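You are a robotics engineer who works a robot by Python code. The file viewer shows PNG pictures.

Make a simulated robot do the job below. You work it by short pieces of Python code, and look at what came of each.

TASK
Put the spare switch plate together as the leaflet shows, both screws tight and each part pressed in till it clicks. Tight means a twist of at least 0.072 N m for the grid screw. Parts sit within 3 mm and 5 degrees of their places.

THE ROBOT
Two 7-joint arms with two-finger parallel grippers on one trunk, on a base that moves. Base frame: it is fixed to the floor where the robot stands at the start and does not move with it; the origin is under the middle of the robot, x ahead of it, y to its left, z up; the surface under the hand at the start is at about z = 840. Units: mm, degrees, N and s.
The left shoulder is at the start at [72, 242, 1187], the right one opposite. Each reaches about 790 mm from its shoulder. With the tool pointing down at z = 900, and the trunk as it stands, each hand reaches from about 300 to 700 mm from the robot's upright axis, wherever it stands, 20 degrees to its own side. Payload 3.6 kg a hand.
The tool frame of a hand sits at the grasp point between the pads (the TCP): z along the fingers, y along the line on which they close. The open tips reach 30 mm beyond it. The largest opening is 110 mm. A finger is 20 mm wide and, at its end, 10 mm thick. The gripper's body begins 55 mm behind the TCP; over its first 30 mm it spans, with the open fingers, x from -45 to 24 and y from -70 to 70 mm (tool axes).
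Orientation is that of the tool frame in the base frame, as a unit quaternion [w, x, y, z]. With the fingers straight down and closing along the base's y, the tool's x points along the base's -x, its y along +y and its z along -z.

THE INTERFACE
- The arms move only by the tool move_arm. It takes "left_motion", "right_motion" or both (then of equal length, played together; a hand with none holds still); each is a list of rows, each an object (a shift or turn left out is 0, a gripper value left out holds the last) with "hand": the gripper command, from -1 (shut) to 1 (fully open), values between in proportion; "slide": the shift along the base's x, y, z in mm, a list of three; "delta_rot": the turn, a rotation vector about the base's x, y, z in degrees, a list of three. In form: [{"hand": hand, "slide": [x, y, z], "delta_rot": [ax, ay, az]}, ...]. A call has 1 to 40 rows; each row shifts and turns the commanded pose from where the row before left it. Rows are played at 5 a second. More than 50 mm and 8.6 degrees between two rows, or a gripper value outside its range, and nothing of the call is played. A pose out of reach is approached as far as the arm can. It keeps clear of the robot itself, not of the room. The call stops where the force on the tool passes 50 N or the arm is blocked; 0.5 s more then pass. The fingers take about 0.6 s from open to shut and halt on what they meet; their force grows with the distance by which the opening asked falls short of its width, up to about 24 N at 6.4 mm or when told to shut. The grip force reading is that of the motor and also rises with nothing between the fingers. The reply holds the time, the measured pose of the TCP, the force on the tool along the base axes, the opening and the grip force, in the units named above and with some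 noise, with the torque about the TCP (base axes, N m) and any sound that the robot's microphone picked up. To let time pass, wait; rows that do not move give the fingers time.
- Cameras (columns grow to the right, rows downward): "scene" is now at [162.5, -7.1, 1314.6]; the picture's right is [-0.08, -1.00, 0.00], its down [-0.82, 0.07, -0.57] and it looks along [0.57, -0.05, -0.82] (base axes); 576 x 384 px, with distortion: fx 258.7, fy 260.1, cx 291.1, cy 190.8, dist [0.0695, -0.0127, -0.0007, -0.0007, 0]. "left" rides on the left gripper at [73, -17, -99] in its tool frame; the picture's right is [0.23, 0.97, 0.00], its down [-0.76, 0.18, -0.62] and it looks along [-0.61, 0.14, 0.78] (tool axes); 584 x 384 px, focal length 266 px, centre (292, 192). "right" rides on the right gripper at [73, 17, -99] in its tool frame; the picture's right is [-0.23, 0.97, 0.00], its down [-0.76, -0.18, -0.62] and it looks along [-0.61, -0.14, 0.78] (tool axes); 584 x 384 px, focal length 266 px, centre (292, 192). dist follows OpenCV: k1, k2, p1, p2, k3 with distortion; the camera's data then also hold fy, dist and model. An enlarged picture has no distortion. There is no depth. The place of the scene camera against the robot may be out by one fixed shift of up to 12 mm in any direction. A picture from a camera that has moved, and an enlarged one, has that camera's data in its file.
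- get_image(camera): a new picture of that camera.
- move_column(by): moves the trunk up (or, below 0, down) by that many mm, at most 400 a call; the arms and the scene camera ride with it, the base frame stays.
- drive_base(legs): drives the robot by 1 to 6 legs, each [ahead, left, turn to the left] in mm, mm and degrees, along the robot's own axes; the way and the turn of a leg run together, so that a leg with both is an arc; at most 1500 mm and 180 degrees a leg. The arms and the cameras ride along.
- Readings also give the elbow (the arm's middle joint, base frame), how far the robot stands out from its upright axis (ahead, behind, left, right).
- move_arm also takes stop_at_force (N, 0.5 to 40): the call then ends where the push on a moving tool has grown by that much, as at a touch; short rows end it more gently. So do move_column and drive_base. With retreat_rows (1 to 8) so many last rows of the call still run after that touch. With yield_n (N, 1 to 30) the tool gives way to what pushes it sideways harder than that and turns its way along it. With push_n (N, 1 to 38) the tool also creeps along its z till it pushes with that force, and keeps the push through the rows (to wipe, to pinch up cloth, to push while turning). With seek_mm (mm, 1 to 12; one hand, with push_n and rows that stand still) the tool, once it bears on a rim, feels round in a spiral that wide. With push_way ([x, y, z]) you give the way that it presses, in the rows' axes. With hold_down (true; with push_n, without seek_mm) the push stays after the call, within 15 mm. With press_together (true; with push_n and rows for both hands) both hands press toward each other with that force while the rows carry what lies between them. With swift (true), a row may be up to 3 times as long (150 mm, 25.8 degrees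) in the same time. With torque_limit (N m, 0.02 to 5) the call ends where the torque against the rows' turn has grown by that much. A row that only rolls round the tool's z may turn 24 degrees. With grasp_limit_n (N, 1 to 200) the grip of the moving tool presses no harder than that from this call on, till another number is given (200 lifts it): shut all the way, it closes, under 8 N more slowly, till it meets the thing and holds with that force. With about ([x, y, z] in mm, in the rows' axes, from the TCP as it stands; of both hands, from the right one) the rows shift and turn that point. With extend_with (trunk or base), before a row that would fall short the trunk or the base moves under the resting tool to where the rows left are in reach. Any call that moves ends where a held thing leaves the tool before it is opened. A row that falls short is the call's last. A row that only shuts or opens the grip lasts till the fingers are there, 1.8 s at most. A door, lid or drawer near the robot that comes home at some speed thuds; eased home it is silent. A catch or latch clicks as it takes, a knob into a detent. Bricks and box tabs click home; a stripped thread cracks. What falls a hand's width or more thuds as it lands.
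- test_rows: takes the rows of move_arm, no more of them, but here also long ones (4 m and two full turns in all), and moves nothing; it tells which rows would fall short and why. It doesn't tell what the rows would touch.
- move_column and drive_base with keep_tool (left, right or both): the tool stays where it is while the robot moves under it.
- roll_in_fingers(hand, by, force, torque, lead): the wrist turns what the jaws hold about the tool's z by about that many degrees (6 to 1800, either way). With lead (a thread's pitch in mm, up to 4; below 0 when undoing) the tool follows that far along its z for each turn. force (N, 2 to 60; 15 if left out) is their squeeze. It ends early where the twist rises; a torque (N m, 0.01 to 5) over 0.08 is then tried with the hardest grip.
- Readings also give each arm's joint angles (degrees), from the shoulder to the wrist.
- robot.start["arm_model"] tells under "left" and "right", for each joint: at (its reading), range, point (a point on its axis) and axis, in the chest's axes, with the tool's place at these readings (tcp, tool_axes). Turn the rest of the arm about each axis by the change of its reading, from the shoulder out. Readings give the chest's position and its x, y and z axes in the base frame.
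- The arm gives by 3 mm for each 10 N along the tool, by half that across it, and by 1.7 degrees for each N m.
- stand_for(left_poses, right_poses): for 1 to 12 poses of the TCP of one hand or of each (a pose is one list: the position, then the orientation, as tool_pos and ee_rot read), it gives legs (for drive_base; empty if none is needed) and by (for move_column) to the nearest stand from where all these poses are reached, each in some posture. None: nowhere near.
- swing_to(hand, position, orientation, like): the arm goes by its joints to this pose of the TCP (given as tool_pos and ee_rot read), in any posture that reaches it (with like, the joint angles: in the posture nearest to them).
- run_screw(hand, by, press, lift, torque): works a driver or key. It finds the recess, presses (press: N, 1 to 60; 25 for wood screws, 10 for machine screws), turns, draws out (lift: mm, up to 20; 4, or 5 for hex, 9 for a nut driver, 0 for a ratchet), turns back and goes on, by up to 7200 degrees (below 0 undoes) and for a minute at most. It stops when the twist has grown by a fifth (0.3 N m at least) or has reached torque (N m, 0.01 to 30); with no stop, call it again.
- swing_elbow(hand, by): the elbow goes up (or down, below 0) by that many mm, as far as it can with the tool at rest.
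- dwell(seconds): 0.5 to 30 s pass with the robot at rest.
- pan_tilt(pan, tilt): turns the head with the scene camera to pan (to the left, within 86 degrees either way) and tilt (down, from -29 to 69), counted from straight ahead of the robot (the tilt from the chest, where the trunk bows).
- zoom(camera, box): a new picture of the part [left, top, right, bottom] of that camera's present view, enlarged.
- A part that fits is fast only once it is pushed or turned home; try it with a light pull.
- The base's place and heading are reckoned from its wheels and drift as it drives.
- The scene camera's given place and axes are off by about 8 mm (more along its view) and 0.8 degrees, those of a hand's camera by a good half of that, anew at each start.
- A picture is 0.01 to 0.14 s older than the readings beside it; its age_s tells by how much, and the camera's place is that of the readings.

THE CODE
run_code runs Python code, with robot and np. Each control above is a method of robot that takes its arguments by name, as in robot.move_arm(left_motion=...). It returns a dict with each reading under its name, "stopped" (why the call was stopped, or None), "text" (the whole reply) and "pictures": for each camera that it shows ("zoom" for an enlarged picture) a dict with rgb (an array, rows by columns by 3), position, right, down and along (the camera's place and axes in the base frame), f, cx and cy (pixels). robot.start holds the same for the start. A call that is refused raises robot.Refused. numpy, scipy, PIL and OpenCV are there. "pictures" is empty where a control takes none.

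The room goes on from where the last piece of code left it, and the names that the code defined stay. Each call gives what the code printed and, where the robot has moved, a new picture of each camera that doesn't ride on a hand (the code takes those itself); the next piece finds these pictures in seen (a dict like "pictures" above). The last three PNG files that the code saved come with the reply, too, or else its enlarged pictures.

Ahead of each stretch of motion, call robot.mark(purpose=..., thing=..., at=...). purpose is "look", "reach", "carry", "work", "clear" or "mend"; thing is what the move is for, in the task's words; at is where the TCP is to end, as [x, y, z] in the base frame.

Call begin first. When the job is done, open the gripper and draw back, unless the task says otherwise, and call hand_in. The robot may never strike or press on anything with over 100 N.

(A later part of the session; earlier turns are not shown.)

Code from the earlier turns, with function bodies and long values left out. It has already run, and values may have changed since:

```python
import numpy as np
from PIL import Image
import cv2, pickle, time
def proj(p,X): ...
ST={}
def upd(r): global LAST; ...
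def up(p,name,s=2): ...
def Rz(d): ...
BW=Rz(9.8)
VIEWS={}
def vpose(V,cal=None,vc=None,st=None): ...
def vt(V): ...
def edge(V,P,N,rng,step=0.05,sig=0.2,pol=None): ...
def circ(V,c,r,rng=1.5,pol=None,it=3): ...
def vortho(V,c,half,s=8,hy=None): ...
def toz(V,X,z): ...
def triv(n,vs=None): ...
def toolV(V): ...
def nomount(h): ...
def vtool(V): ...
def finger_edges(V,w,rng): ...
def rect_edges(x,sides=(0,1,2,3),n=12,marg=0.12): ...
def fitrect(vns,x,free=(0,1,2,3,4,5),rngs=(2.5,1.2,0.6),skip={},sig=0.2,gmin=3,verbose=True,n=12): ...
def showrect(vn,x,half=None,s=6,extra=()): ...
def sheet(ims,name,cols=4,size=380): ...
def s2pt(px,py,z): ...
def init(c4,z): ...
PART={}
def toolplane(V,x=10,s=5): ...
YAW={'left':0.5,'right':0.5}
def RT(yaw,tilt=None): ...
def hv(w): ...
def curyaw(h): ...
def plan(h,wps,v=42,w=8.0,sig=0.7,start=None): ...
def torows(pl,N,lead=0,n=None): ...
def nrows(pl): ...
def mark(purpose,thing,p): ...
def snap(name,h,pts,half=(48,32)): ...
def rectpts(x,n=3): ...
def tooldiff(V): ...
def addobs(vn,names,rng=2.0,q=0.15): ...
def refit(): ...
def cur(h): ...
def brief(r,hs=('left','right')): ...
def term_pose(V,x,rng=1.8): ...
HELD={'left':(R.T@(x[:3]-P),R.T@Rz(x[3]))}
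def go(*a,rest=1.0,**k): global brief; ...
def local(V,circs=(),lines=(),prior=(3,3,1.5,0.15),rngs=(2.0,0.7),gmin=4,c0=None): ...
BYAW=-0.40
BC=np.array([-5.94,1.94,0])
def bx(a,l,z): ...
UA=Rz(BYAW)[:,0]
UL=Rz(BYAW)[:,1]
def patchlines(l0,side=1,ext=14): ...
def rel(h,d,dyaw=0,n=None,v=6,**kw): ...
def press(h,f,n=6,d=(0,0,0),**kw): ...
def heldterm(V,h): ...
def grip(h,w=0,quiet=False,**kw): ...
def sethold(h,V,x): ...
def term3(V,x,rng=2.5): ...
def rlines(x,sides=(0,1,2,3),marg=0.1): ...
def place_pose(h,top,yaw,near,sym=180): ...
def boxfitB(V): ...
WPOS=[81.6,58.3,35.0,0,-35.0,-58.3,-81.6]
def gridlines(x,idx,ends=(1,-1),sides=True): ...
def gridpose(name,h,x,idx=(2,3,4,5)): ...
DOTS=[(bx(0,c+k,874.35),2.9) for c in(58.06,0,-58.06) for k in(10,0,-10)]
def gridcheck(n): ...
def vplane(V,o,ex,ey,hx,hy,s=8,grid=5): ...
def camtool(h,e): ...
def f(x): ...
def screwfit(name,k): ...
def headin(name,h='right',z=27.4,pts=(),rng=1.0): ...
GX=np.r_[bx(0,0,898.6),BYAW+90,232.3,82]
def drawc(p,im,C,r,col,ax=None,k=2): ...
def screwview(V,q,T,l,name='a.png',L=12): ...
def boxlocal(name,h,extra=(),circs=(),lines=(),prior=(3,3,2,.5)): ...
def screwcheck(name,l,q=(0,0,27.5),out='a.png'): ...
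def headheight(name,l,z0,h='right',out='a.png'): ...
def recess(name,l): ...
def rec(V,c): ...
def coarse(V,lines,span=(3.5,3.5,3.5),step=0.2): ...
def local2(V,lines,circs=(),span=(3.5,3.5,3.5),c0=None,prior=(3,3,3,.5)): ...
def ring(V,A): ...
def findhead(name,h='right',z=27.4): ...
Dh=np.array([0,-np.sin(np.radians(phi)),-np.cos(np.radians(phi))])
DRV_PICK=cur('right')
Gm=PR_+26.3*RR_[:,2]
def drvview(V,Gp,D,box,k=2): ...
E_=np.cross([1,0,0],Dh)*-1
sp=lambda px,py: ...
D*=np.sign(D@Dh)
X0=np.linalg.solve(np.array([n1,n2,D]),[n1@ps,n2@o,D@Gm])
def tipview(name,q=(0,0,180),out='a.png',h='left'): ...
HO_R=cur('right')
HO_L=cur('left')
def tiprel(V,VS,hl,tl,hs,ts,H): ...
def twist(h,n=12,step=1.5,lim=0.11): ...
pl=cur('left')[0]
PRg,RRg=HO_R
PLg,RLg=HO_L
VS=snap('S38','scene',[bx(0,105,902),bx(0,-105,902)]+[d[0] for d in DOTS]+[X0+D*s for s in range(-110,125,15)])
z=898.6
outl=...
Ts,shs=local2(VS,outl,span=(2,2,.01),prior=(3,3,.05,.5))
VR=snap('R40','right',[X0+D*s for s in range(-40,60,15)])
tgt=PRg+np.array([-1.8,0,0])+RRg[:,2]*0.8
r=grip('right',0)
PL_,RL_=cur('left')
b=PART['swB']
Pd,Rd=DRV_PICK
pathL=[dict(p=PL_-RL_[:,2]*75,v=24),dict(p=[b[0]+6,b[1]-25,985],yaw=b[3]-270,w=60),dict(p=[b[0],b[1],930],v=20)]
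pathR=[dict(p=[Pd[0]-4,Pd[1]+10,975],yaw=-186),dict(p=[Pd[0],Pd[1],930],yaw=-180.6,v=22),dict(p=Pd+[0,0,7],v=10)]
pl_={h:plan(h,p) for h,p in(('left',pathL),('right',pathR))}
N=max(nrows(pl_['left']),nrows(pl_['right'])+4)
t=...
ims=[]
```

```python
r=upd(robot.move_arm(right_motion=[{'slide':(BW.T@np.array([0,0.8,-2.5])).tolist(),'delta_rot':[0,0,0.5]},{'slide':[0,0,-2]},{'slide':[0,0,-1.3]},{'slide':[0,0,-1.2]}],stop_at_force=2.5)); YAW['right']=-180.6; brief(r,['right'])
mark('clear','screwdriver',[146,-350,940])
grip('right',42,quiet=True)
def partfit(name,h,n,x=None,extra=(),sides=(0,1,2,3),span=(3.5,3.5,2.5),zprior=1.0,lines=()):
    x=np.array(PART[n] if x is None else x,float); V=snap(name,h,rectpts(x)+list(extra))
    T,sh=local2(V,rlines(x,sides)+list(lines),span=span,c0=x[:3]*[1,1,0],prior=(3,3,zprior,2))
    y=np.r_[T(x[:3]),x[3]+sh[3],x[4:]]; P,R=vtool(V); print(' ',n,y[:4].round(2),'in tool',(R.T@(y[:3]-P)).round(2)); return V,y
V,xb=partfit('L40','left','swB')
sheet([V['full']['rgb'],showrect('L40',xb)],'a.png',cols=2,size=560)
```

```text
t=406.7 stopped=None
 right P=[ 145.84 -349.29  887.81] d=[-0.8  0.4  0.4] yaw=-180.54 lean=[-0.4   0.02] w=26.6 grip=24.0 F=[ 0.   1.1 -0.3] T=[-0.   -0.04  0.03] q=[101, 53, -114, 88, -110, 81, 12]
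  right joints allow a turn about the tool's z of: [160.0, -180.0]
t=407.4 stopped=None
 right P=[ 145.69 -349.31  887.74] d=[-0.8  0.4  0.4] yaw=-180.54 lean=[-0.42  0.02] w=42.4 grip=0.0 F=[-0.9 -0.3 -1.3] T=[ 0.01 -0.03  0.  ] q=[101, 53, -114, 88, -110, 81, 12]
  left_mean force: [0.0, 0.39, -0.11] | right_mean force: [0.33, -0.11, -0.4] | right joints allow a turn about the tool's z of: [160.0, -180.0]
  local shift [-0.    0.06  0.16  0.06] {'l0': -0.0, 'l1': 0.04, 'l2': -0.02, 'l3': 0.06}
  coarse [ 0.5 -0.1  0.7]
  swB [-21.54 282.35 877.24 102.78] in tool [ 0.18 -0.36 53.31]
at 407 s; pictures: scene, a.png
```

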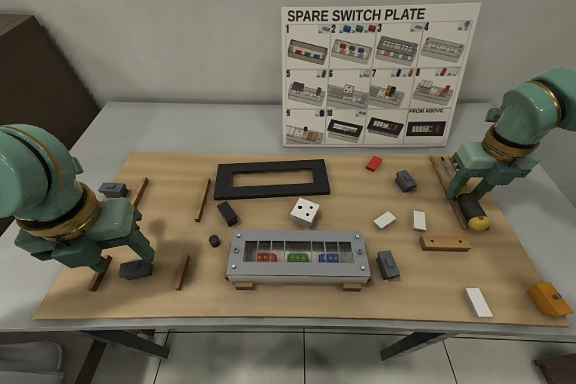

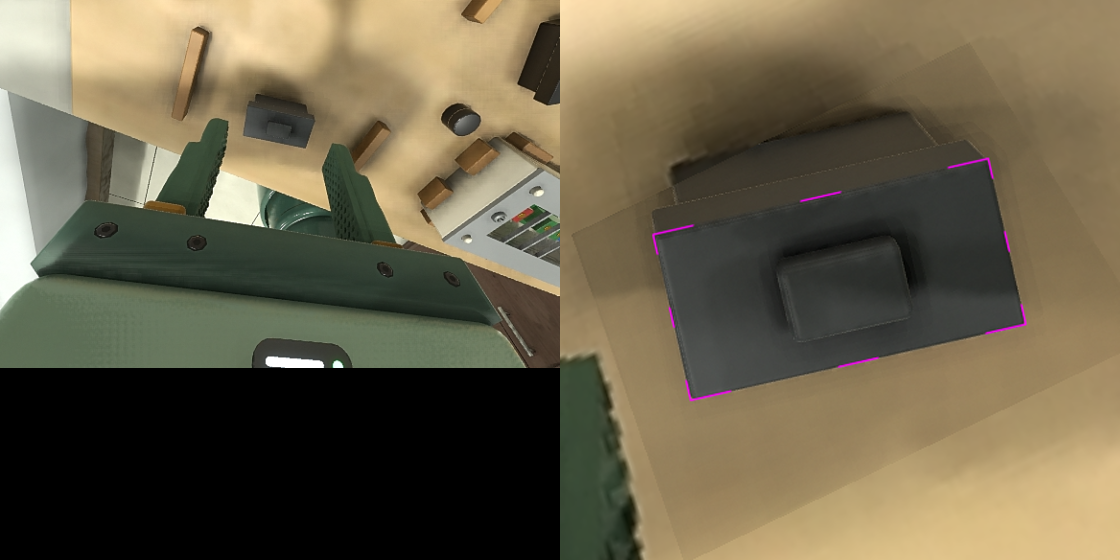

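```python
pr=cur('right')[0]; dD=PART['swD']
mark('reach','switches',xb[:3]+[0,0,25.2])
go(left=[dict(p=xb[:3]+[0,0,25.2],yaw=xb[3]-270,v=12,w=56)],
   right=[dict(p=[pr[0],pr[1],940],v=20),dict(p=[dD[0]-2,dD[1]-6,950],yaw=dD[3]-90,w=60),dict(p=[dD[0],dD[1],928],v=16)],lead={'left':8})
V,xb=partfit('L41','left','swB',xb)
VR,xd=partfit('R43','right','swD')
sheet([V['full']['rgb'],showrect('L41',xb),VR['full']['rgb'],showrect('R43',xd)],'a.png',cols=4,size=380)
```

```text
t=411.9 stopped=None
 left P=[-20.74 280.85 902.56] d=[-1.3 -0.2  1.7] yaw=-167.36 lean=[0.2  0.01] w=56.8 grip=0.0 F=[0.7 0.1 0.6] T=[ 0.03 -0.    0.01] q=[82, 69, -92, 132, 103, -97, -74]
 right P=[ 177.26 -239.26  927.47] d=[0.5 0.7 1.5] yaw=-72.33 lean=[-0.13  0.09] w=59.5 grip=0.1 F=[-0.1 -0.8  0.6] T=[ 0.01 -0.03  0.  ] q=[107, 37, -117, 84, -104, 82, -87]
  left joints allow a turn about the tool's z of: [100.0, -240.0] | right joints allow a turn about the tool's z of: [280.0, -80.0]
  local shift [-0.02 -0.1  -0.1  -0.06] {'l0': -0.02, 'l1': 0.04, 'l2': -0.01, 'l3': 0.03}
  coarse [-0.1 -1.1 -0.3]
  swB [-21.66 281.15 876.84 102.72] in tool [-0.92 -0.51 25.72]
  local shift [-0.01  0.08  0.12  0.49] {'l0': 0.07, 'l1': -0.1, 'l2': 0.05, 'l3': -0.07}
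  coarse [ 0.9 -1.5 -0.9]
  swD [ 179.19 -240.14  875.52   17.98] in tool [-1.54  1.66 51.95]
at 412 s; pictures: scene, a.png
```

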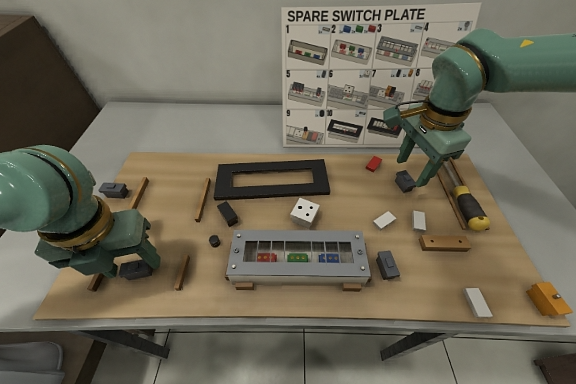

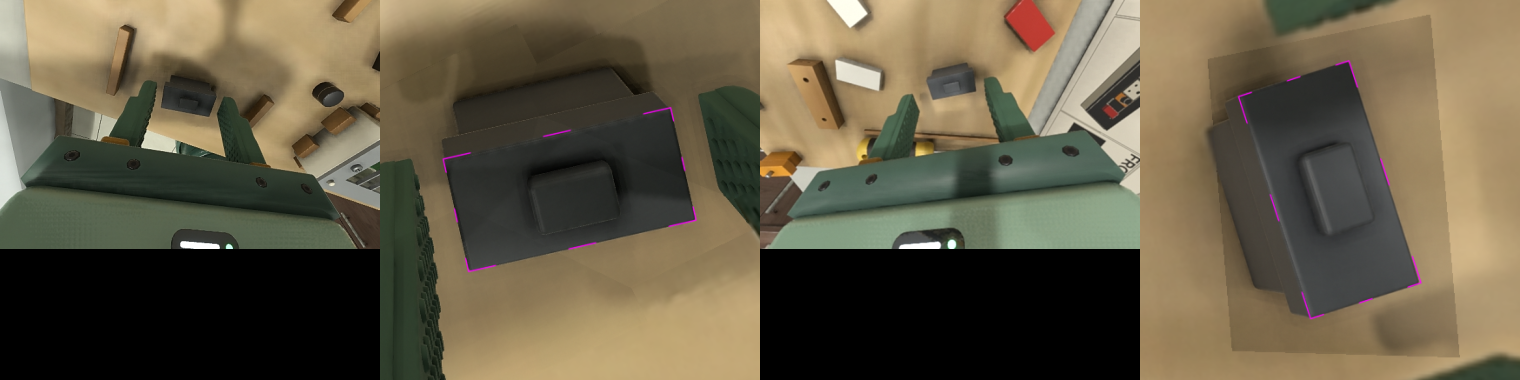

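```python
def heldfit(name,h,zin,dims,x0=0.,sides=(1,3),show=None):
    P,R=cur(h); c=P+R@np.array([x0,0,zin]); yaw=np.degrees(np.arctan2(R[1,1],R[0,1])); x=np.r_[c,yaw,dims]
    V=snap(name,h,rectpts(x)); 
    s0=coarse(V,rlines(x,sides),span=(2.0,2.0,0.01),step=0.1); s0=R[:,0]*(s0@R[:,0]); 
    T,sh=local(V,[],[(A+s0,B_+s0,N) for A,B_,N in rlines(x,sides,0.2)],prior=(3,3,.01,2),rngs=(.6,.4),c0=c*[1,1,0],gmin=1.5)
    y=T(c+s0); q=R.T@(y-P); q[1]=0; q[2]=zin; y=np.r_[P+R@q,yaw+sh[3],dims]; sethold(h,V,y); return V,y
def slot(i,z=898.6): return bx(0,WPOS[i],z)
grip('left',0)
V,y=heldfit('L42','left',25.7,[44.7,22.1],-0.9)
P,yw=place_pose('left',slot(0,898.6+27+4),BYAW,-90); pl=cur('left')[0]; print(P,yw)
mark('carry','switch',P-[0,0,22])
go(left=[dict(p=[pl[0],pl[1],945],v=20),dict(p=[P[0]-1,P[1]+14,978],yaw=yw),dict(p=P,v=12)],
   right=[dict(p=xd[:3]+[0,0,25.2],yaw=xd[3]-90,v=12,w=56)])
VR,xd=partfit('R44','right','swD',xd)
def gridlocal(name,h,idx,extra=(),outer=None):
    z=898.6; ln=[]
    P,R=cur(h); pts=list(extra)
    for i in idx: pts+=[bx(a,WPOS[i]+j,z) for a in(-15,15) for j in(-9,9)]
    ln=gridlines(GX,idx)
    if outer is not None:
        l0,l1=outer; ln+=[(bx(-41,l0,z),bx(-41,l1,z),-UA),(bx(41,l0,z),bx(41,l1,z),UA)]; pts+=[bx(a,l,z) for a in(-41,41) for l in np.linspace(l0,l1,4)]
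    V=snap(name,h,pts); return V,ln
PL_,RL_=cur('left')
V=snap('L43','left',[PL_+RL_@np.array([11,j,45]) for j in(-15,15)]+[bx(a,l,898.6) for a in(-41,-20,0,20,41) for l in(116,105,92)]+[bx(a,l,898.6) for a in(-41,41) for l in(70,40,10)]+[bx(a,l,898.6) for a in(-12,12) for l in(35,10,-15)])
up(V['full'],'a.png'); Image.fromarray(np.clip(vortho(V,bx(0,60,898.6),50,8,70)*1.4,0,255).astype(np.uint8)).save('b.png')
```

```text
t=412.9 stopped=None
 left P=[-20.77 280.92 902.12] d=[-1.3 -0.2  1.8] yaw=-167.36 lean=[0.13 0.05] w=44.0 grip=23.9 F=[-0.1  0.4  0.5] T=[0.04 0.01 0.02] q=[82, 69, -92, 131, 103, -97, -74]
  left_mean force: [0.18, 0.22, 0.44] | right_mean force: [-0.09, -0.04, -0.12] | left joints allow a turn about the tool's z of: [100.0, -240.0]
  local shift [-0.19 -0.04 -0.   -0.19] {'l0': -0.49, 'l1': -0.12}
left in tool [-1.1  0.  25.7] turn 90.19
[ -5.36622918  84.63325374 955.3       ] -90.21448287414084
t=416.7 stopped=None
 left P=[ -6.7   86.35 955.5 ] d=[ 0.1 -0.4  0.2] yaw=-90.08 lean=[-0.11 -0.11] w=44.0 grip=24.0 F=[ 0.4 -0.8 -0.2] T=[-0.03 -0.02  0.01] q=[103, 29, -103, 123, 116, -94, 32]
 right P=[ 179.72 -239.89  900.86] d=[-0.2 -0.   1.3] yaw=-71.86 lean=[-0.13  0.1 ] w=56.5 grip=0.1 F=[ 0.7 -0.2  0.5] T=[-0.01  0.03  0.  ] q=[105, 36, -119, 83, -102, 78, -86]
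  left joints allow a turn about the tool's z of: [240.0, -170.0] | right joints allow a turn about the tool's z of: [280.0, -80.0]
  local shift [ 0.05 -0.09 -0.11 -0.33] {'l0': 0.05, 'l1': -0.16, 'l2': 0.06, 'l3': -0.14}
  coarse [0.7 0.7 0.3]
  swD [ 179.94 -239.53  875.7    17.65] in tool [ 0.21  0.36 25.16]
at 417 s; pictures: scene, a.png, b.png
```

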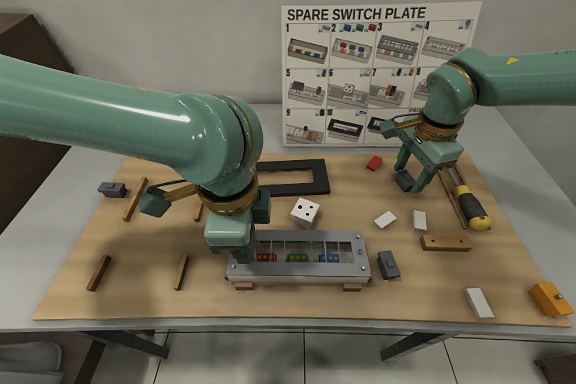

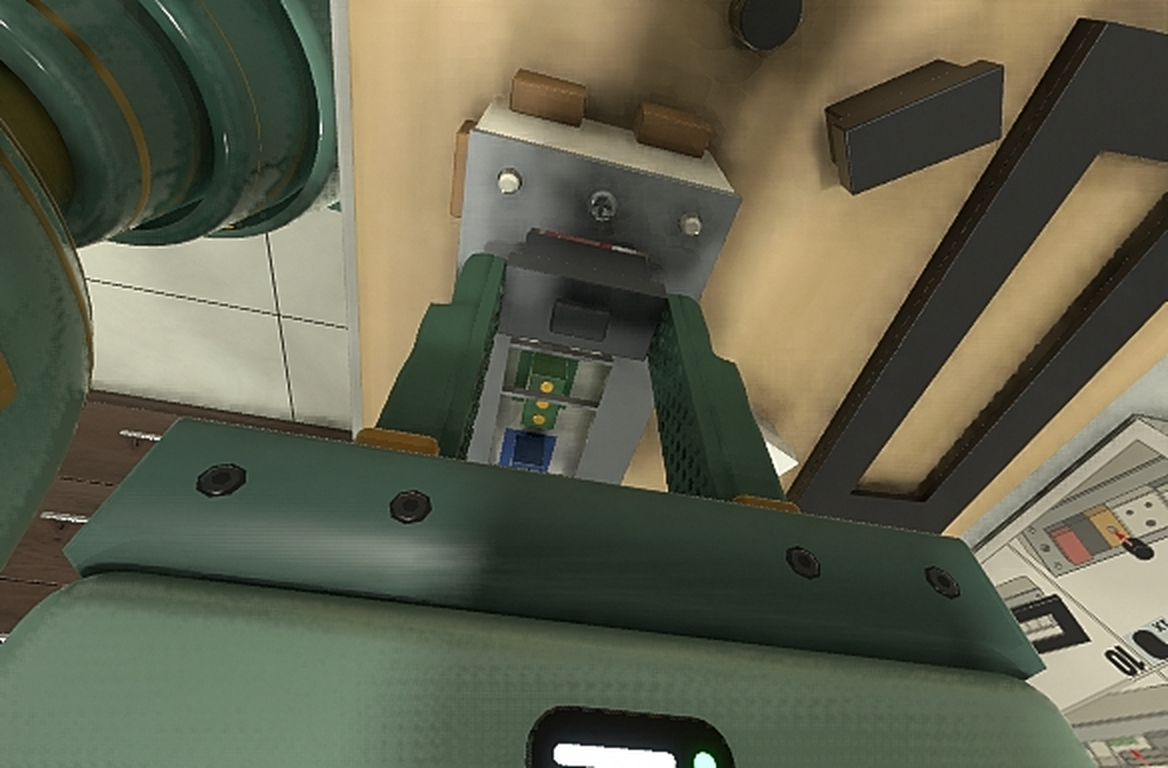

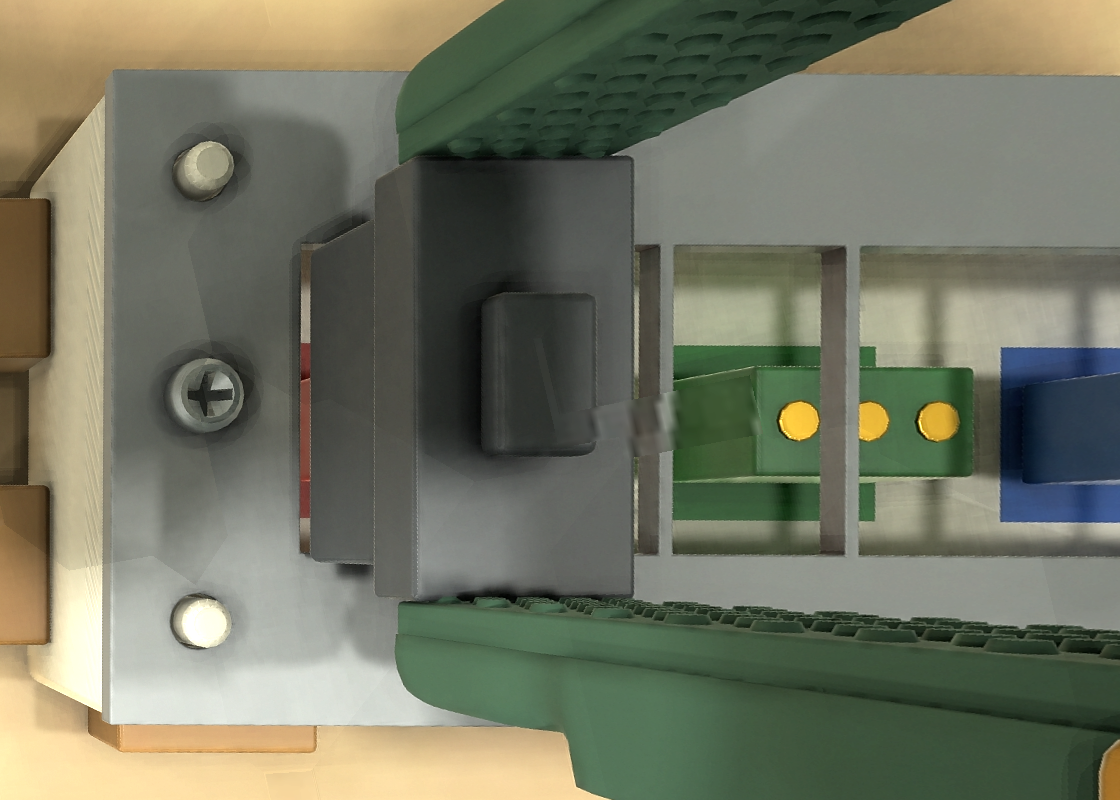

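```python
PLACED={}   # slot -> height of its top over the grid
HDIM={}     # held part: (size along tool x, along tool y, height)
def occluders(h,P,R):
    w=ST[h+'_width']; O=[]
    def tb(x0,x1,y0,y1,z0,z1): O.append((P+R@np.array([(x0+x1)/2,(y0+y1)/2,(z0+z1)/2]),R,np.array([x1-x0,y1-y0,z1-z0])/2))
    tb(-46,26,-72,72,-85,-52)
    for s in(1,-1):
        a,b=sorted((s*(w/2-1.5),s*(w/2+16))); tb(-11.5,11.5,a,b,-55,5)
        a,b=sorted((s*(w/2-1.5),s*(w/2+12))); tb(-11.5,11.5,a,b,0,33)
    if HDIM.get(h):
        q=HELD[h][0]
        for sx,sy,z0,z1 in HDIM[h]: tb(q[0]-sx/2-1,q[0]+sx/2+1,-sy/2-1,sy/2+1,q[2]+z0-.5,q[2]+z1+.5)
    return O
def worldocc():
    O=[]; Rb=Rz(BYAW)
    for i,ht in PLACED.items():
        O.append((slot(i,898.6+ht/2-.3),Rb,np.array([22.3,22.6 if i==3 else 11,ht/2-.3])))
        if ht==9: O.append((slot(i,898.6+11),Rb,np.array([8.5,5.5,2.5])))
    for a in(28,-28):
        for l in(105.1,-105.1): O.append((bx(a,l,901),Rb,np.array([4,4,2.5])))
    for l in(105.1,-105.1): O.append((bx(0,l,901),Rb,np.array([5,5,2])))
    return O
def hidden(pos,X,O):
    for c,R,hs in O:
        o=R.T@(pos-c); d=R.T@(X-pos)
        with np.errstate(divide='ignore',invalid='ignore'): t1=(-hs-o)/d; t2=(hs-o)/d
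        lo=np.minimum(t1,t2).max(); hi=np.maximum(t1,t2).min()
        if lo<hi and hi>0 and lo<0.998: return True
    return False
def features():
    z=898.6; F=[]
    for s in(1,-1):
        for l in np.arange(-110,110,20): F.append((bx(41*s,l,z),bx(41*s,l+18,z),UA*s))
        for a in(-38,-19,1,20): F.append((bx(a,116.15*s,z),bx(a+17,116.15*s,z),UL*s))
    for i in range(7):
        hw=22.5 if i==3 else 10.85
        if i not in PLACED:
            for s in(1,-1):
                for a in(-17,1): F.append((bx(a,WPOS[i]+hw*s,z),bx(a+16,WPOS[i]+hw*s,z),UL*s))
                F.append((bx(19.4*s,WPOS[i]-hw+2,z),bx(19.4*s,WPOS[i]+hw-2,z),UA*s))
        else:
            zz=z+PLACED[i]; ha,hl=(21.4,10.7) if PLACED[i]>15 else (22.35,22.7 if i==3 else 11.1)
            for s in(1,-1):
                F.append((bx(ha*s,WPOS[i]-hl+2,zz),bx(ha*s,WPOS[i]+hl-2,zz),UA*s))
                for a in(-19,9): F.append((bx(a,WPOS[i]+hl*s,zz),bx(a+10,WPOS[i]+hl*s,zz),UL*s))
    return F
def boxfit(name,h,extra=(),out=None,circs=()):
    P,R=cur(h); V=snap(name,h,[]); p=vt(V)[0]; pos=p['position']; O=occluders(h,P,R); W_=worldocc(); F=[]
    for A,B_,N in features():
        ok=True
        for X in(A,(A+B_)/2,B_):
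            u,v=proj(p,X)
            if not(8<u<576 and 8<v<376) or np.linalg.norm(X-pos)>235 or hidden(pos,X+[0,0,.3],W_) or any(hidden(pos,X+N*k,O) for k in(-2.5,0,2.5)): ok=False;break
        if ok: F.append((A,B_,N))
    V=snap(name,h,list(extra)+[X for A,B_,N in F for X in(A,B_)]+[c[0] for c in circs])
    import io,contextlib
    buf=io.StringIO()
    with contextlib.redirect_stdout(buf): T,sh=local2(V,F,circs=circs,span=(4,4,3.2),c0=P*[1,1,0])
    res=np.abs(list(eval(buf.getvalue().split('] ',1)[1].split('\n')[0]).values()))
    print(f'  box fit {sh.round(2)} lines a/l {sum(abs(f[2][0])>.5 for f in F)}/{sum(abs(f[2][1])>.5 for f in F)} res med {np.median(res):.2f} 80% {np.percentile(res,80):.2f}')
    if out:
        c=T(bx(0,(P-BC)@UL+15,898.6)); s=7; im=np.clip(vortho(V,c,48,s,75)*1.4,0,255).astype(np.uint8).copy()
        def px(X): X=toz(V,X,c[2]); return (int(((c[1]+75-X[1])*s-.5)*16),int(((c[0]+48-X[0])*s-.5)*16))
        for A,B_,N in F:
            for k in(0,.5,1): cv2.circle(im,px(T(A+(B_-A)*k)),24,(255,0,255),-1,cv2.LINE_AA,4)
        if HDIM.get(h):
            q=HELD[h][0]
            for (sx,sy,z0,z1),zz in((HDIM[h][0],0),(HDIM[h][-1],1)):
                for i in(1,-1):
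                    for j in(1,0,-1): cv2.circle(im,px(P+R@(q+np.array([i*sx/2,j*sy/2,(z0,z1)[zz]]))),30,(0,255,0) if zz else (0,255,255),-1,cv2.LINE_AA,4)
        Image.fromarray(im).save(out)
    return V,T,sh
SW=[(22.1,44.7,0,9),(10,16,-4,0),(20.5,37.6,9,27)]
HDIM['left']=SW
def offset(h,V,T,sh,i,depth,z=898.6):
    """way from the held part's underside to its place at the mouth"""
    P,R=vtool(V); q,Rr=HELD[h]; bot=P+R@(q+[0,0,depth]); d=T(slot(i,z))-bot
    u=R@Rr[:,0]; dy=(BYAW+sh[3]-np.degrees(np.arctan2(u[1],u[0]))+45)%90-45
    print('  to go',d.round(2),'turn',round(dy,2)); return d,dy
V,T,sh=boxfit('L44','left',extra=[PL_+RL_@np.array([11,j,45]) for j in(-15,15)],out='a.png'); d,dy=offset('left',V,T,sh,0,27)
```

```text
box fit [ 0.16 -0.32 -0.49  0.05] lines a/l 4/10 res med 0.04 80% 0.08
  to go [ 1.59 -1.94 -4.69] turn -0.08
at 417 s; pictures: a.png
```

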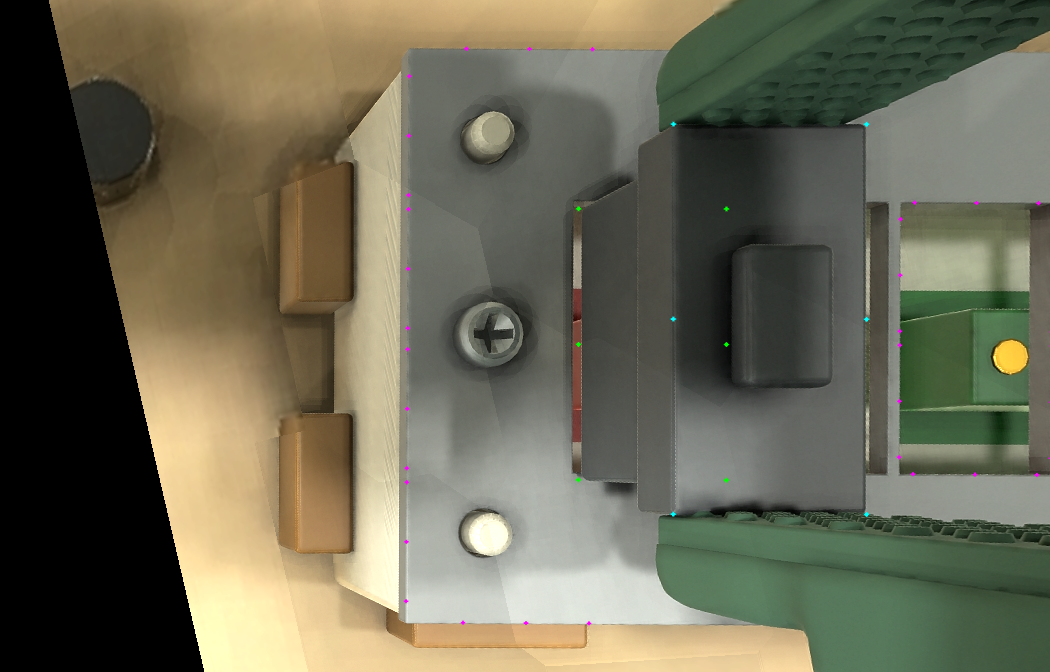

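```python
def enter(h,d,dy,travel,f=4,leave=3.0):
    gap=-d[2]; s0=max(0,gap-2.6)
    zs=[-s0*.6,-s0*.4]+[-1.3]*4; rest=gap+travel-leave+sum(zs)
    if rest>0: n=int(np.ceil(rest/4.5)); zs+=[-rest/n]*n
    rows=[{'slide':[0,0,float(z)]} for z in zs]
    rows[0]={'slide':(BW.T@np.array([d[0],d[1],zs[0]])).tolist(),'delta_rot':[0,0,float(dy)]}; YAW[h]+=dy
    r=upd(robot.move_arm(**{h+'_motion':rows},stop_at_force=f)); brief(r,[h]); return r
def home(h,name,i,depth,travel,f=14,n=7):
    r=press(h,f,n=n); time.sleep(.5)
    V,T,sh=boxfit(name,h,out='a.png'); P,R=vtool(V); q=HELD[h][0]; e=P+R@(q+[0,0,depth])-T(slot(i,898.6-travel)); print('  left to seat',e.round(2)); return r,e
mark('work','switch',cur('left')[0]+d-[0,0,18])
r=enter('left',d,dy,18)
if not r['stopped']: r,e=home('left','L45',0,27,18)
```

```text
t=418.6 stopped=stopped in row 7 (left hand): the force on the tool changed by as much as was asked; the commanded pose now lies on the row's line, as far along as the tool got
 left P=[ -4.98  83.67 950.14] d=[-0.1  0.6  0.8] yaw=-90.19 lean=[-0.07 -0.05] w=44.0 grip=24.3 F=[-0.4  1.   0.2] T=[ 0.05  0.08 -0.02] q=[102, 28, -103, 122, 115, -94, 31]
  left joints allow a turn about the tool's z of: [240.0, -170.0] | stopped in row 7 (left hand): the force on the tool changed by as much as was asked; the commanded pose now lies on the row's line, as far along as the tool got
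at 419 s; pictures: scene
```

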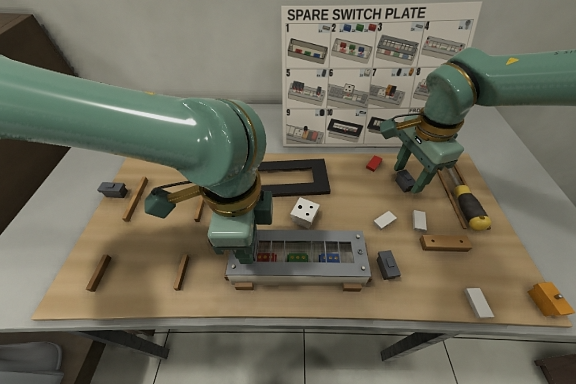

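```python
PL_,RL_=cur('left')
V,T,sh=boxfit('L45','left',extra=[PL_+RL_@np.array([11,j,45]) for j in(-15,15)]+[PL_+RL_@np.array([-11,j,25]) for j in(-15,15)],out='a.png'); d,dy=offset('left',V,T,sh,0,27)
VS=snap('S45','scene',[slot(0,905)]); up(VS['tiles'][1],'b.png')
```

```text
box fit [ 0.27 -0.75 -0.73 -0.03] lines a/l 3/12 res med 0.05 80% 0.10
  to go [-0.05  0.26  0.42] turn -0.05
at 419 s; pictures: a.png, b.png
```

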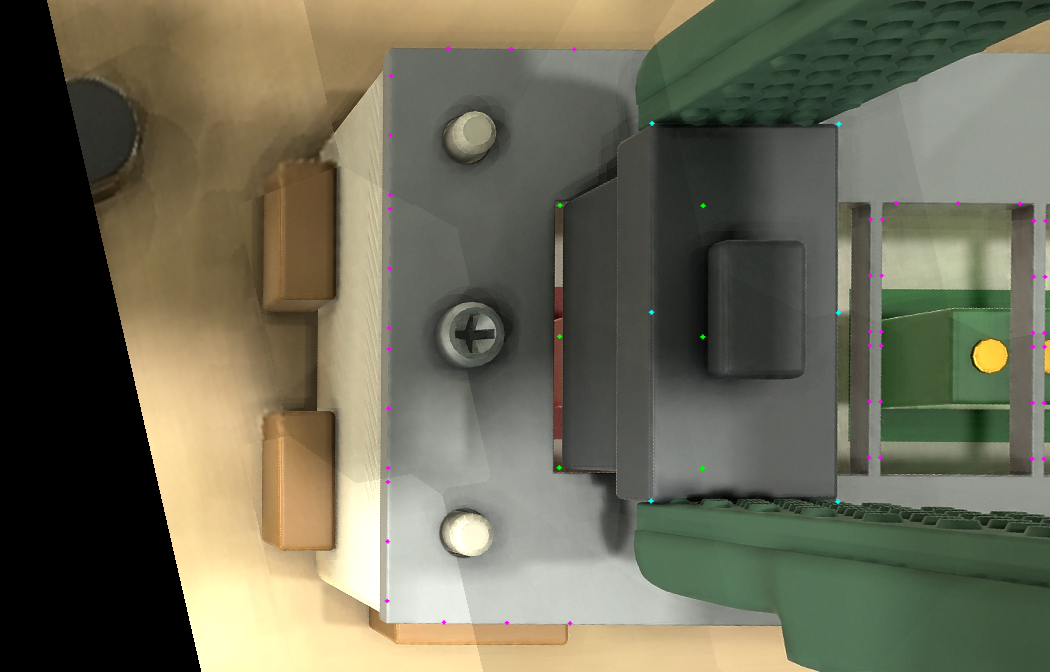

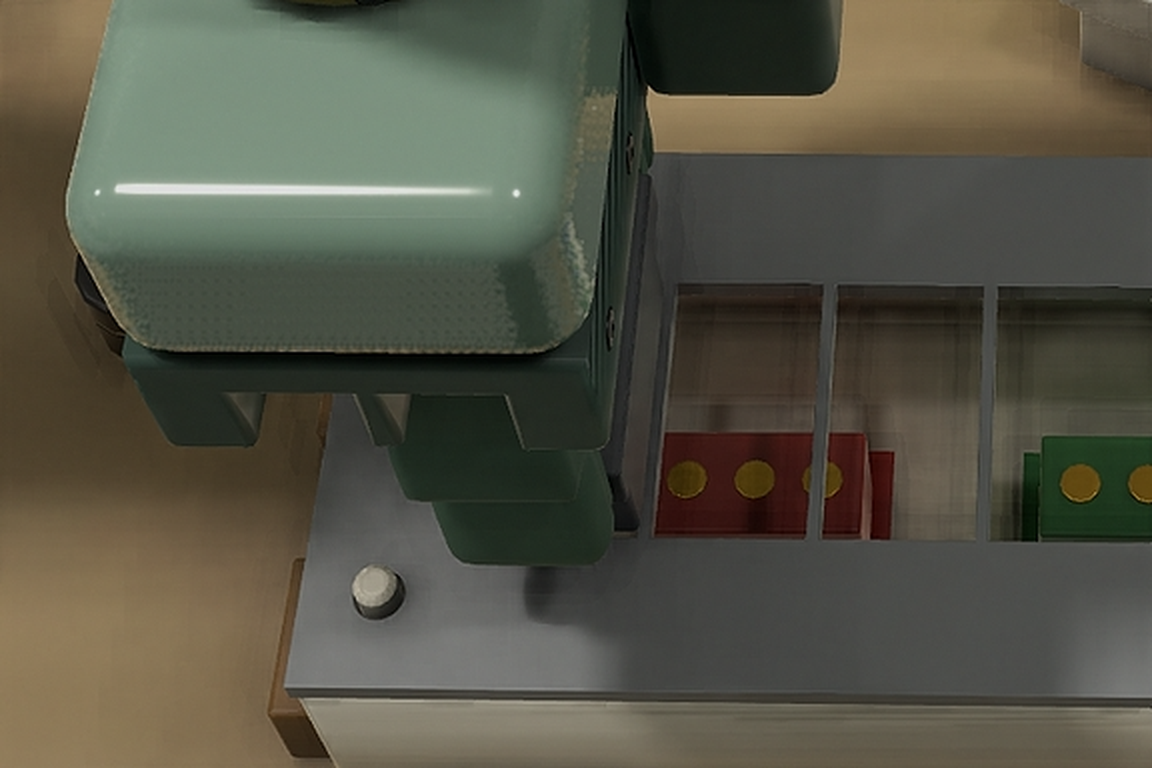

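```python
r=upd(robot.move_arm(left_motion=[{'slide':(BW.T@np.array([0,0.65,0.2])).tolist()}]))
r=upd(robot.move_arm(left_motion=[{}]*3,push_n=14,seek_mm=2)); time.sleep(.5); brief(r,['left'])
def seated(h,name,i,depth,travel,z=898.6):
    V,T,sh=boxfit(name,h,out='a.png'); P,R=vtool(V); q=HELD[h][0]; e=P+R@(q+[0,0,depth])-T(slot(i,z-travel)); print('  left to seat',e.round(2)); return e
e=seated('left','L46',0,27,18)
```

```text
t=437.2 stopped=None
 left P=[ -6.7   84.15 934.92] d=[ 0.8 -1.   0.7] yaw=-89.41 lean=[ 0.86 -0.42] w=44.0 grip=23.7 F=[ 5.4 -4.7  7.8] T=[-0.11 -0.15 -0.1 ] q=[101, 29, -105, 123, 111, -92, 33]
  left_mean force: [-0.78, 0.64, 7.21] | right_mean force: [-0.03, 0.02, -0.05] | left joints allow a turn about the tool's z of: [230.0, -150.0] | the left tool went since the first touch: [-0.5, 0.3, 0.0]
  box fit [-0.43 -1.12  0.07  0.02] lines a/l 3/12 res med 0.05 80% 0.10
  left to seat [-0.09  0.26  1.57]
at 437 s; pictures: scene, a.png
```

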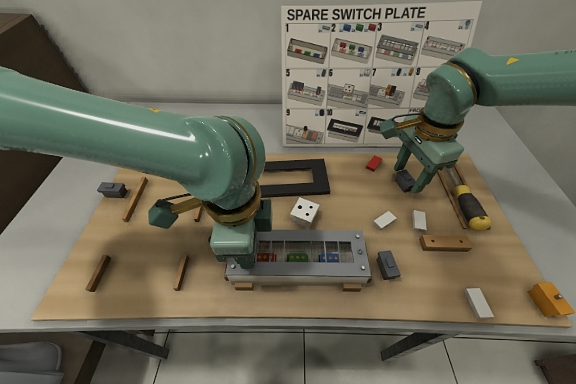

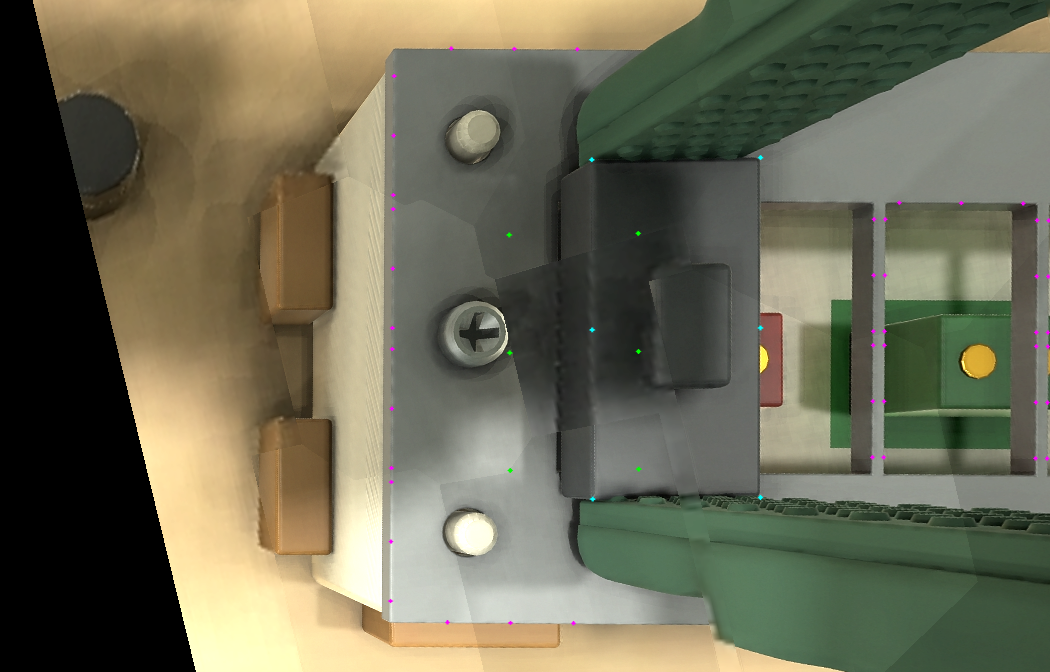

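```python
YAW['left']=-89.4
r=press('left',16,n=6,d=[0.9,-0.8,0]); time.sleep(.5)
e=seated('left','L47',0,27,18)
```

```text
t=438.6 stopped=None
 left P=[ -5.01  83.85 934.15] d=[-0.2  0.  -0.1] yaw=-89.90 lean=[ 0.49 -0.16] w=44.0 grip=24.1 F=[ 3.  -1.  12.9] T=[ 0.05 -0.02  0.04] q=[101, 28, -105, 122, 111, -92, 32]
  left_mean force: [3.31, -0.93, 14.98] | right_mean force: [0.17, -0.28, -0.27] | left joints allow a turn about the tool's z of: [230.0, -150.0] | heard: snap
  box fit [ 0.81 -1.31  0.3   0.05] lines a/l 3/10 res med 0.05 80% 0.15
  left to seat [0.   0.39 0.55]
at 439 s; pictures: scene, a.png
```

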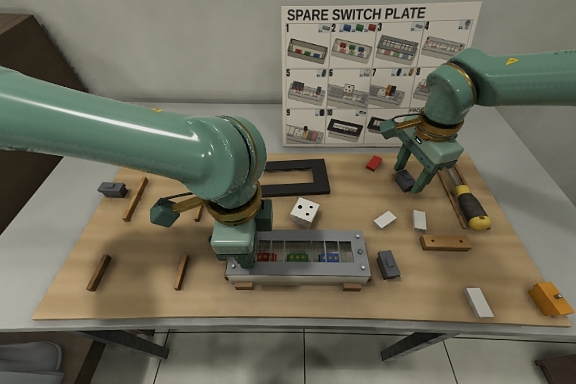

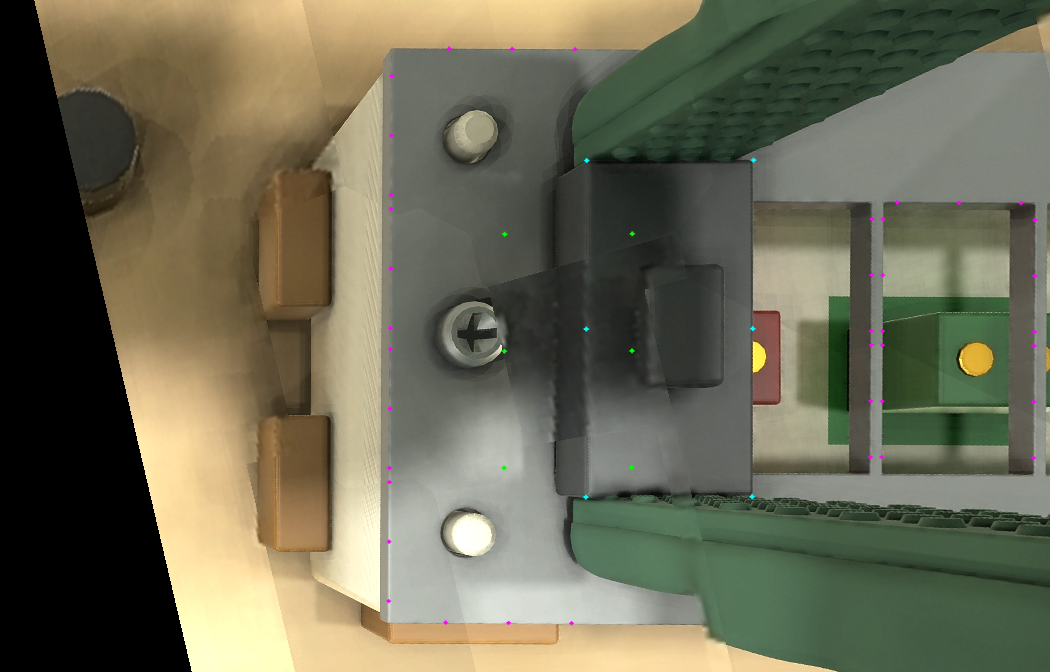

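```python
PLACED[0]=9; HDIM['left']=None
mark('clear','switch',[-5,84,975])
grip(['left','right'],[57,0])
V,y=heldfit('R45','right',25.16+.5,[44.7,22.1],0); HDIM['right']=SW
P,yw=place_pose('right',slot(6,898.6+27+4),BYAW,-90); P+=[0.8,0,0]; pl=cur('left')[0]; pr=cur('right')[0]; a=PART['swA']; print(P,yw)
mark('carry','switch',P-[0,0,22])
go(left=[dict(p=[pl[0],pl[1],975],v=20),dict(p=[a[0]-5,a[1]-12,972],yaw=a[3]-90,w=60),dict(p=[a[0],a[1],934],v=20)],
   right=[dict(p=[pr[0],pr[1],945],v=20),dict(p=[P[0]+10,P[1]-10,978],yaw=yw),dict(p=P,v=12)],lead={'right':2})
def hover(name,h,i,depth,z=898.6):
    P,R=cur(h); V,T,sh=boxfit(name,h,extra=[P+R@np.array([11,j,45]) for j in(-15,15)]+[P+R@np.array([-11,j,25]) for j in(-15,15)],out='a.png'); return offset(h,V,T,sh,i,depth,z)
d,dy=hover('R46','right',6,27)
VL,xa=partfit('L48','left','swA'); sheet([VL['full']['rgb'],showrect('L48',xa)],'b.png',cols=2,size=400)
```

```text
t=440.0 stopped=None
 left P=[ -4.28  83.56 932.75] d=[-0.6  0.   1.5] yaw=-90.00 lean=[0.75 0.06] w=56.9 grip=0.1 F=[ 0.3 -0.5 -0.4] T=[-0.05  0.04  0.  ] q=[101, 28, -105, 122, 111, -92, 32]
 right P=[ 180.18 -240.27  901.13] d=[-0.2  0.   1.3] yaw=-71.87 lean=[-0.19  0.11] w=44.2 grip=23.8 F=[-0.7 -0.  -0.3] T=[-0.02  0.02  0.  ] q=[105, 36, -119, 83, -102, 78, -87]
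  left_mean force: [0.03, -0.01, 0.45] | right_mean force: [0.14, 0.07, 0.2] | left joints allow a turn about the tool's z of: [230.0, -150.0] | right joints allow a turn about the tool's z of: [280.0, -80.0]
  local shift [ 0.03 -0.1  -0.   -0.86] {'l0': -0.28, 'l1': -0.1}
right in tool [ 0.05 -0.   25.66] turn 90.86
[ -5.70922965 -79.71250896 955.26      ] -89.53616269309167
t=444.1 stopped=None
 left P=[149.12 396.41 929.01] d=[ 0.9 -1.7 -1. ] yaw=-3.62 lean=[ 0.01 -0.5 ] w=59.1 grip=0.0 F=[-0.3  0.1  0.4] T=[0.01 0.01 0.02] q=[103, 57, -110, 84, 121, -89, 48]
 right P=[ -5.72 -78.15 955.39] d=[-1.  -1.6  1. ] yaw=-89.27 lean=[ 0.13 -0.18] w=44.2 grip=24.1 F=[-0.9  0.  -0.5] T=[-0.01  0.01  0.  ] q=[110, 26, -110, 123, -114, 85, -20]
  left joints allow a turn about the tool's z of: [230.0, -130.0] | right joints allow a turn about the tool's z of: [230.0, -160.0]
  box fit [ 1.54 -0.54 -0.63  0.19] lines a/l 9/10 res med 0.07 80% 0.13
  to go [ 0.64 -1.94 -4.76] turn -0.08
  local shift [-0.11 -0.03  0.23  0.24] {'l0': 0.05, 'l1': -0.13, 'l2': 0.05, 'l3': -0.09}
  coarse [-0.3  0.5 -0.1]
  swA [151.58 394.68 876.93  86.79] in tool [-2.53 -1.12 52.1 ]
at 444 s; pictures: scene, a.png, b.png
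```

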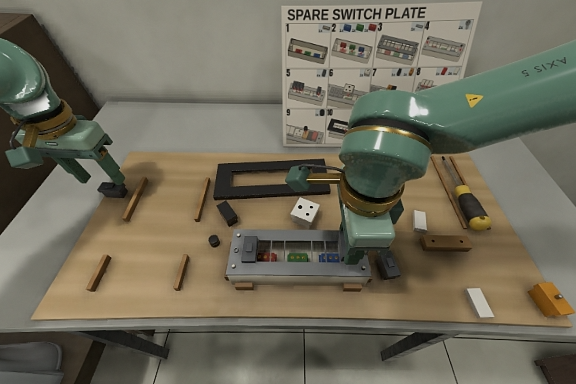

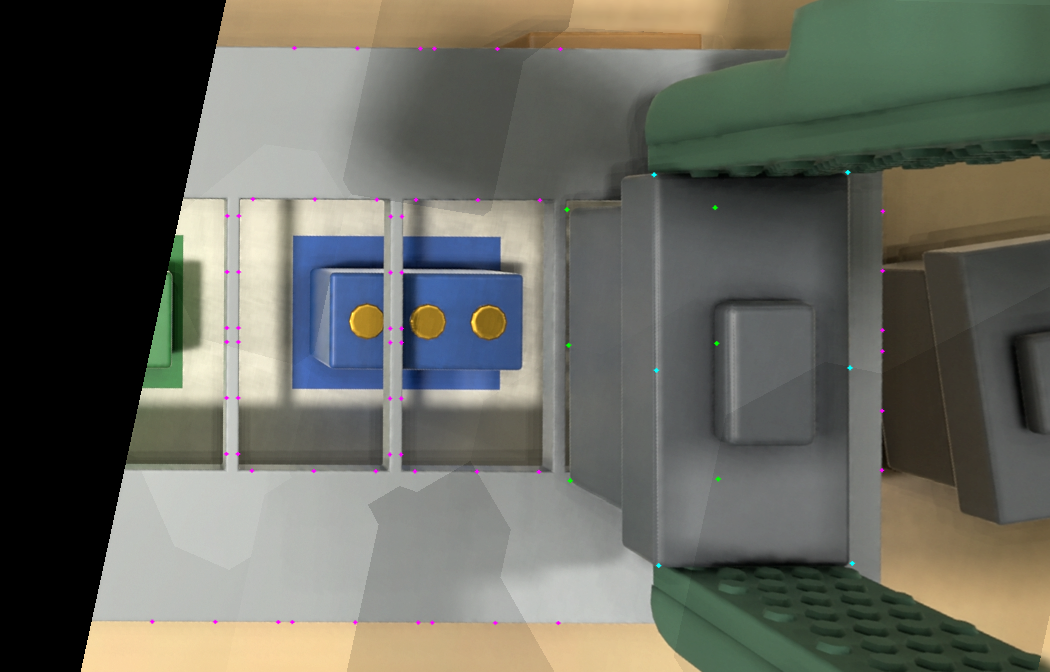

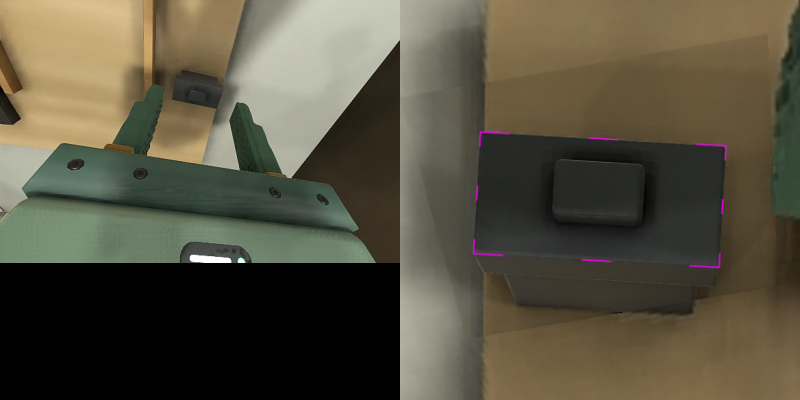

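```python
def square(h):
    q,Rr=HELD[h]; HELD[h]=(q,np.array([[0,1.,0],[1,0,0],[0,0,-1]]))
def lowedge(h,V,depth,hw,half=12,rng=1.3):
    P,R=vtool(V); q=HELD[h][0].copy(); ys=np.linspace(-half,half,13); X=np.array([P+R@(q+[hw,y,depth]) for y in ys])
    t,g=edge(V,X,np.tile(R[:,0],(13,1)),rng,sig=0.15); print('  low edge',t.round(1),g.round(0)); return float(np.median(t))
def hover(name,h,i,depth,z=898.6,hw=9.9,apply=True):
    square(h); P,R=cur(h); q=HELD[h][0]
    V,T,sh=boxfit(name,h,extra=[P+R@(q+[hw,j,depth]) for j in(-13,0,13)]+[P+R@(q+[-11,j,0]) for j in(-15,15)],out='a.png')
    t=lowedge(h,V,depth,hw)
    if apply and abs(t)<1.0: HELD[h][0][0]+=t*0.8
    return offset(h,V,T,sh,i,depth,z)
SW[2]=(19.8,37.6,9,27)
d,dy=hover('R47','right',6,27)
mark('work','switch',cur('right')[0]+d-[0,0,18])
r=enter('right',d,dy,18)
if not r['stopped']:
    r=press('right',16,n=7); time.sleep(.5); e=seated('right','R48',6,27,18)
```

```text
box fit [ 1.54 -0.54 -0.62  0.18] lines a/l 9/10 res med 0.07 80% 0.12
  low edge [0.5 0.4 0.4 1.1 0.4 1.  0.3 0.3 0.2 0.2 0.7 0.7 0.7] [138. 143. 116.  52. 110.  54. 144. 102. 119. 104. 119. 104.  71.]
  to go [ 0.64 -2.26 -4.75] turn -0.95
t=446.1 stopped=stopped in row 8 (right hand): the force on the tool changed by as much as was asked; the commanded pose now lies on the row's line, as far along as the tool got
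 right P=[ -4.96 -80.96 948.86] d=[-1.6 -0.   0.5] yaw=-90.56 lean=[ 0.21 -0.25] w=44.2 grip=24.2 F=[-0.1 -0.4  0. ] T=[-0.02 -0.   -0.02] q=[110, 26, -111, 123, -115, 85, -19]
  right joints allow a turn about the tool's z of: [220.0, -160.0] | stopped in row 8 (right hand): the force on the tool changed by as much as was asked; the commanded pose now lies on the row's line, as far along as the tool got
at 446 s; pictures: scene, a.png
```

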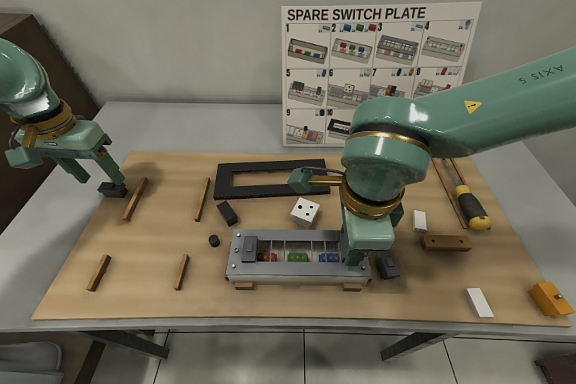

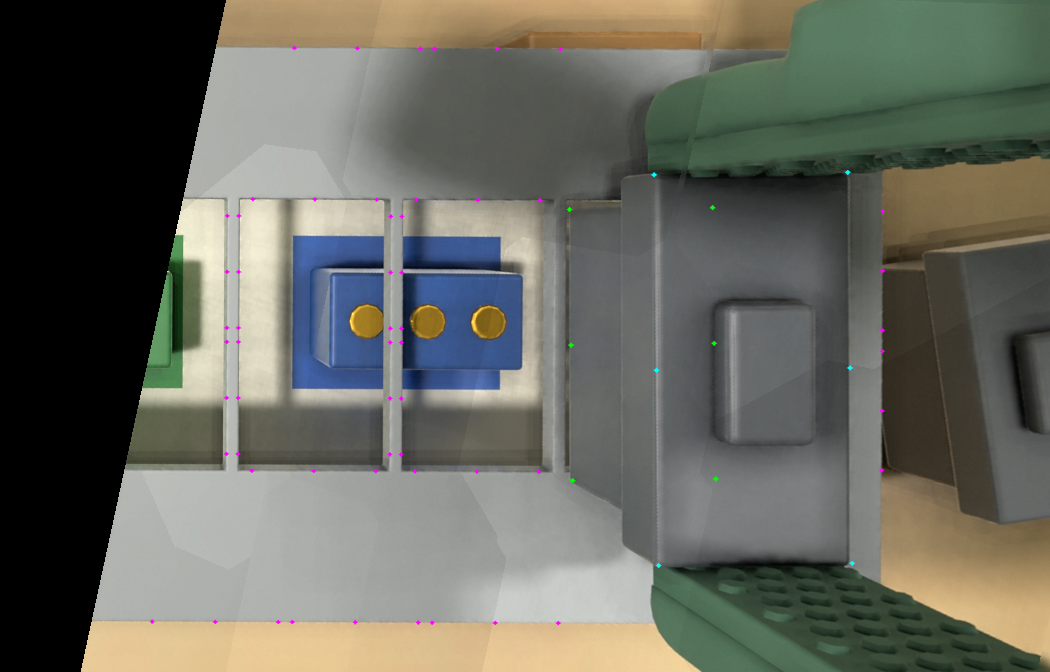

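```python
d,dy=hover('R48','right',6,27,apply=False)
```

```text
box fit [ 2.3  -0.97 -1.17  0.13] lines a/l 9/12 res med 0.09 80% 0.17
  low edge [0.5 0.6 0.6 0.6 0.6 0.7 0.6 0.7 0.7 0.7 0.7 0.7 0.8] [176. 153. 135.  95. 136.  89. 147. 140. 134. 125. 148. 125.  84.]
  to go [0.55 0.19 1.24] turn 0.29
at 446 s; pictures: a.png
```

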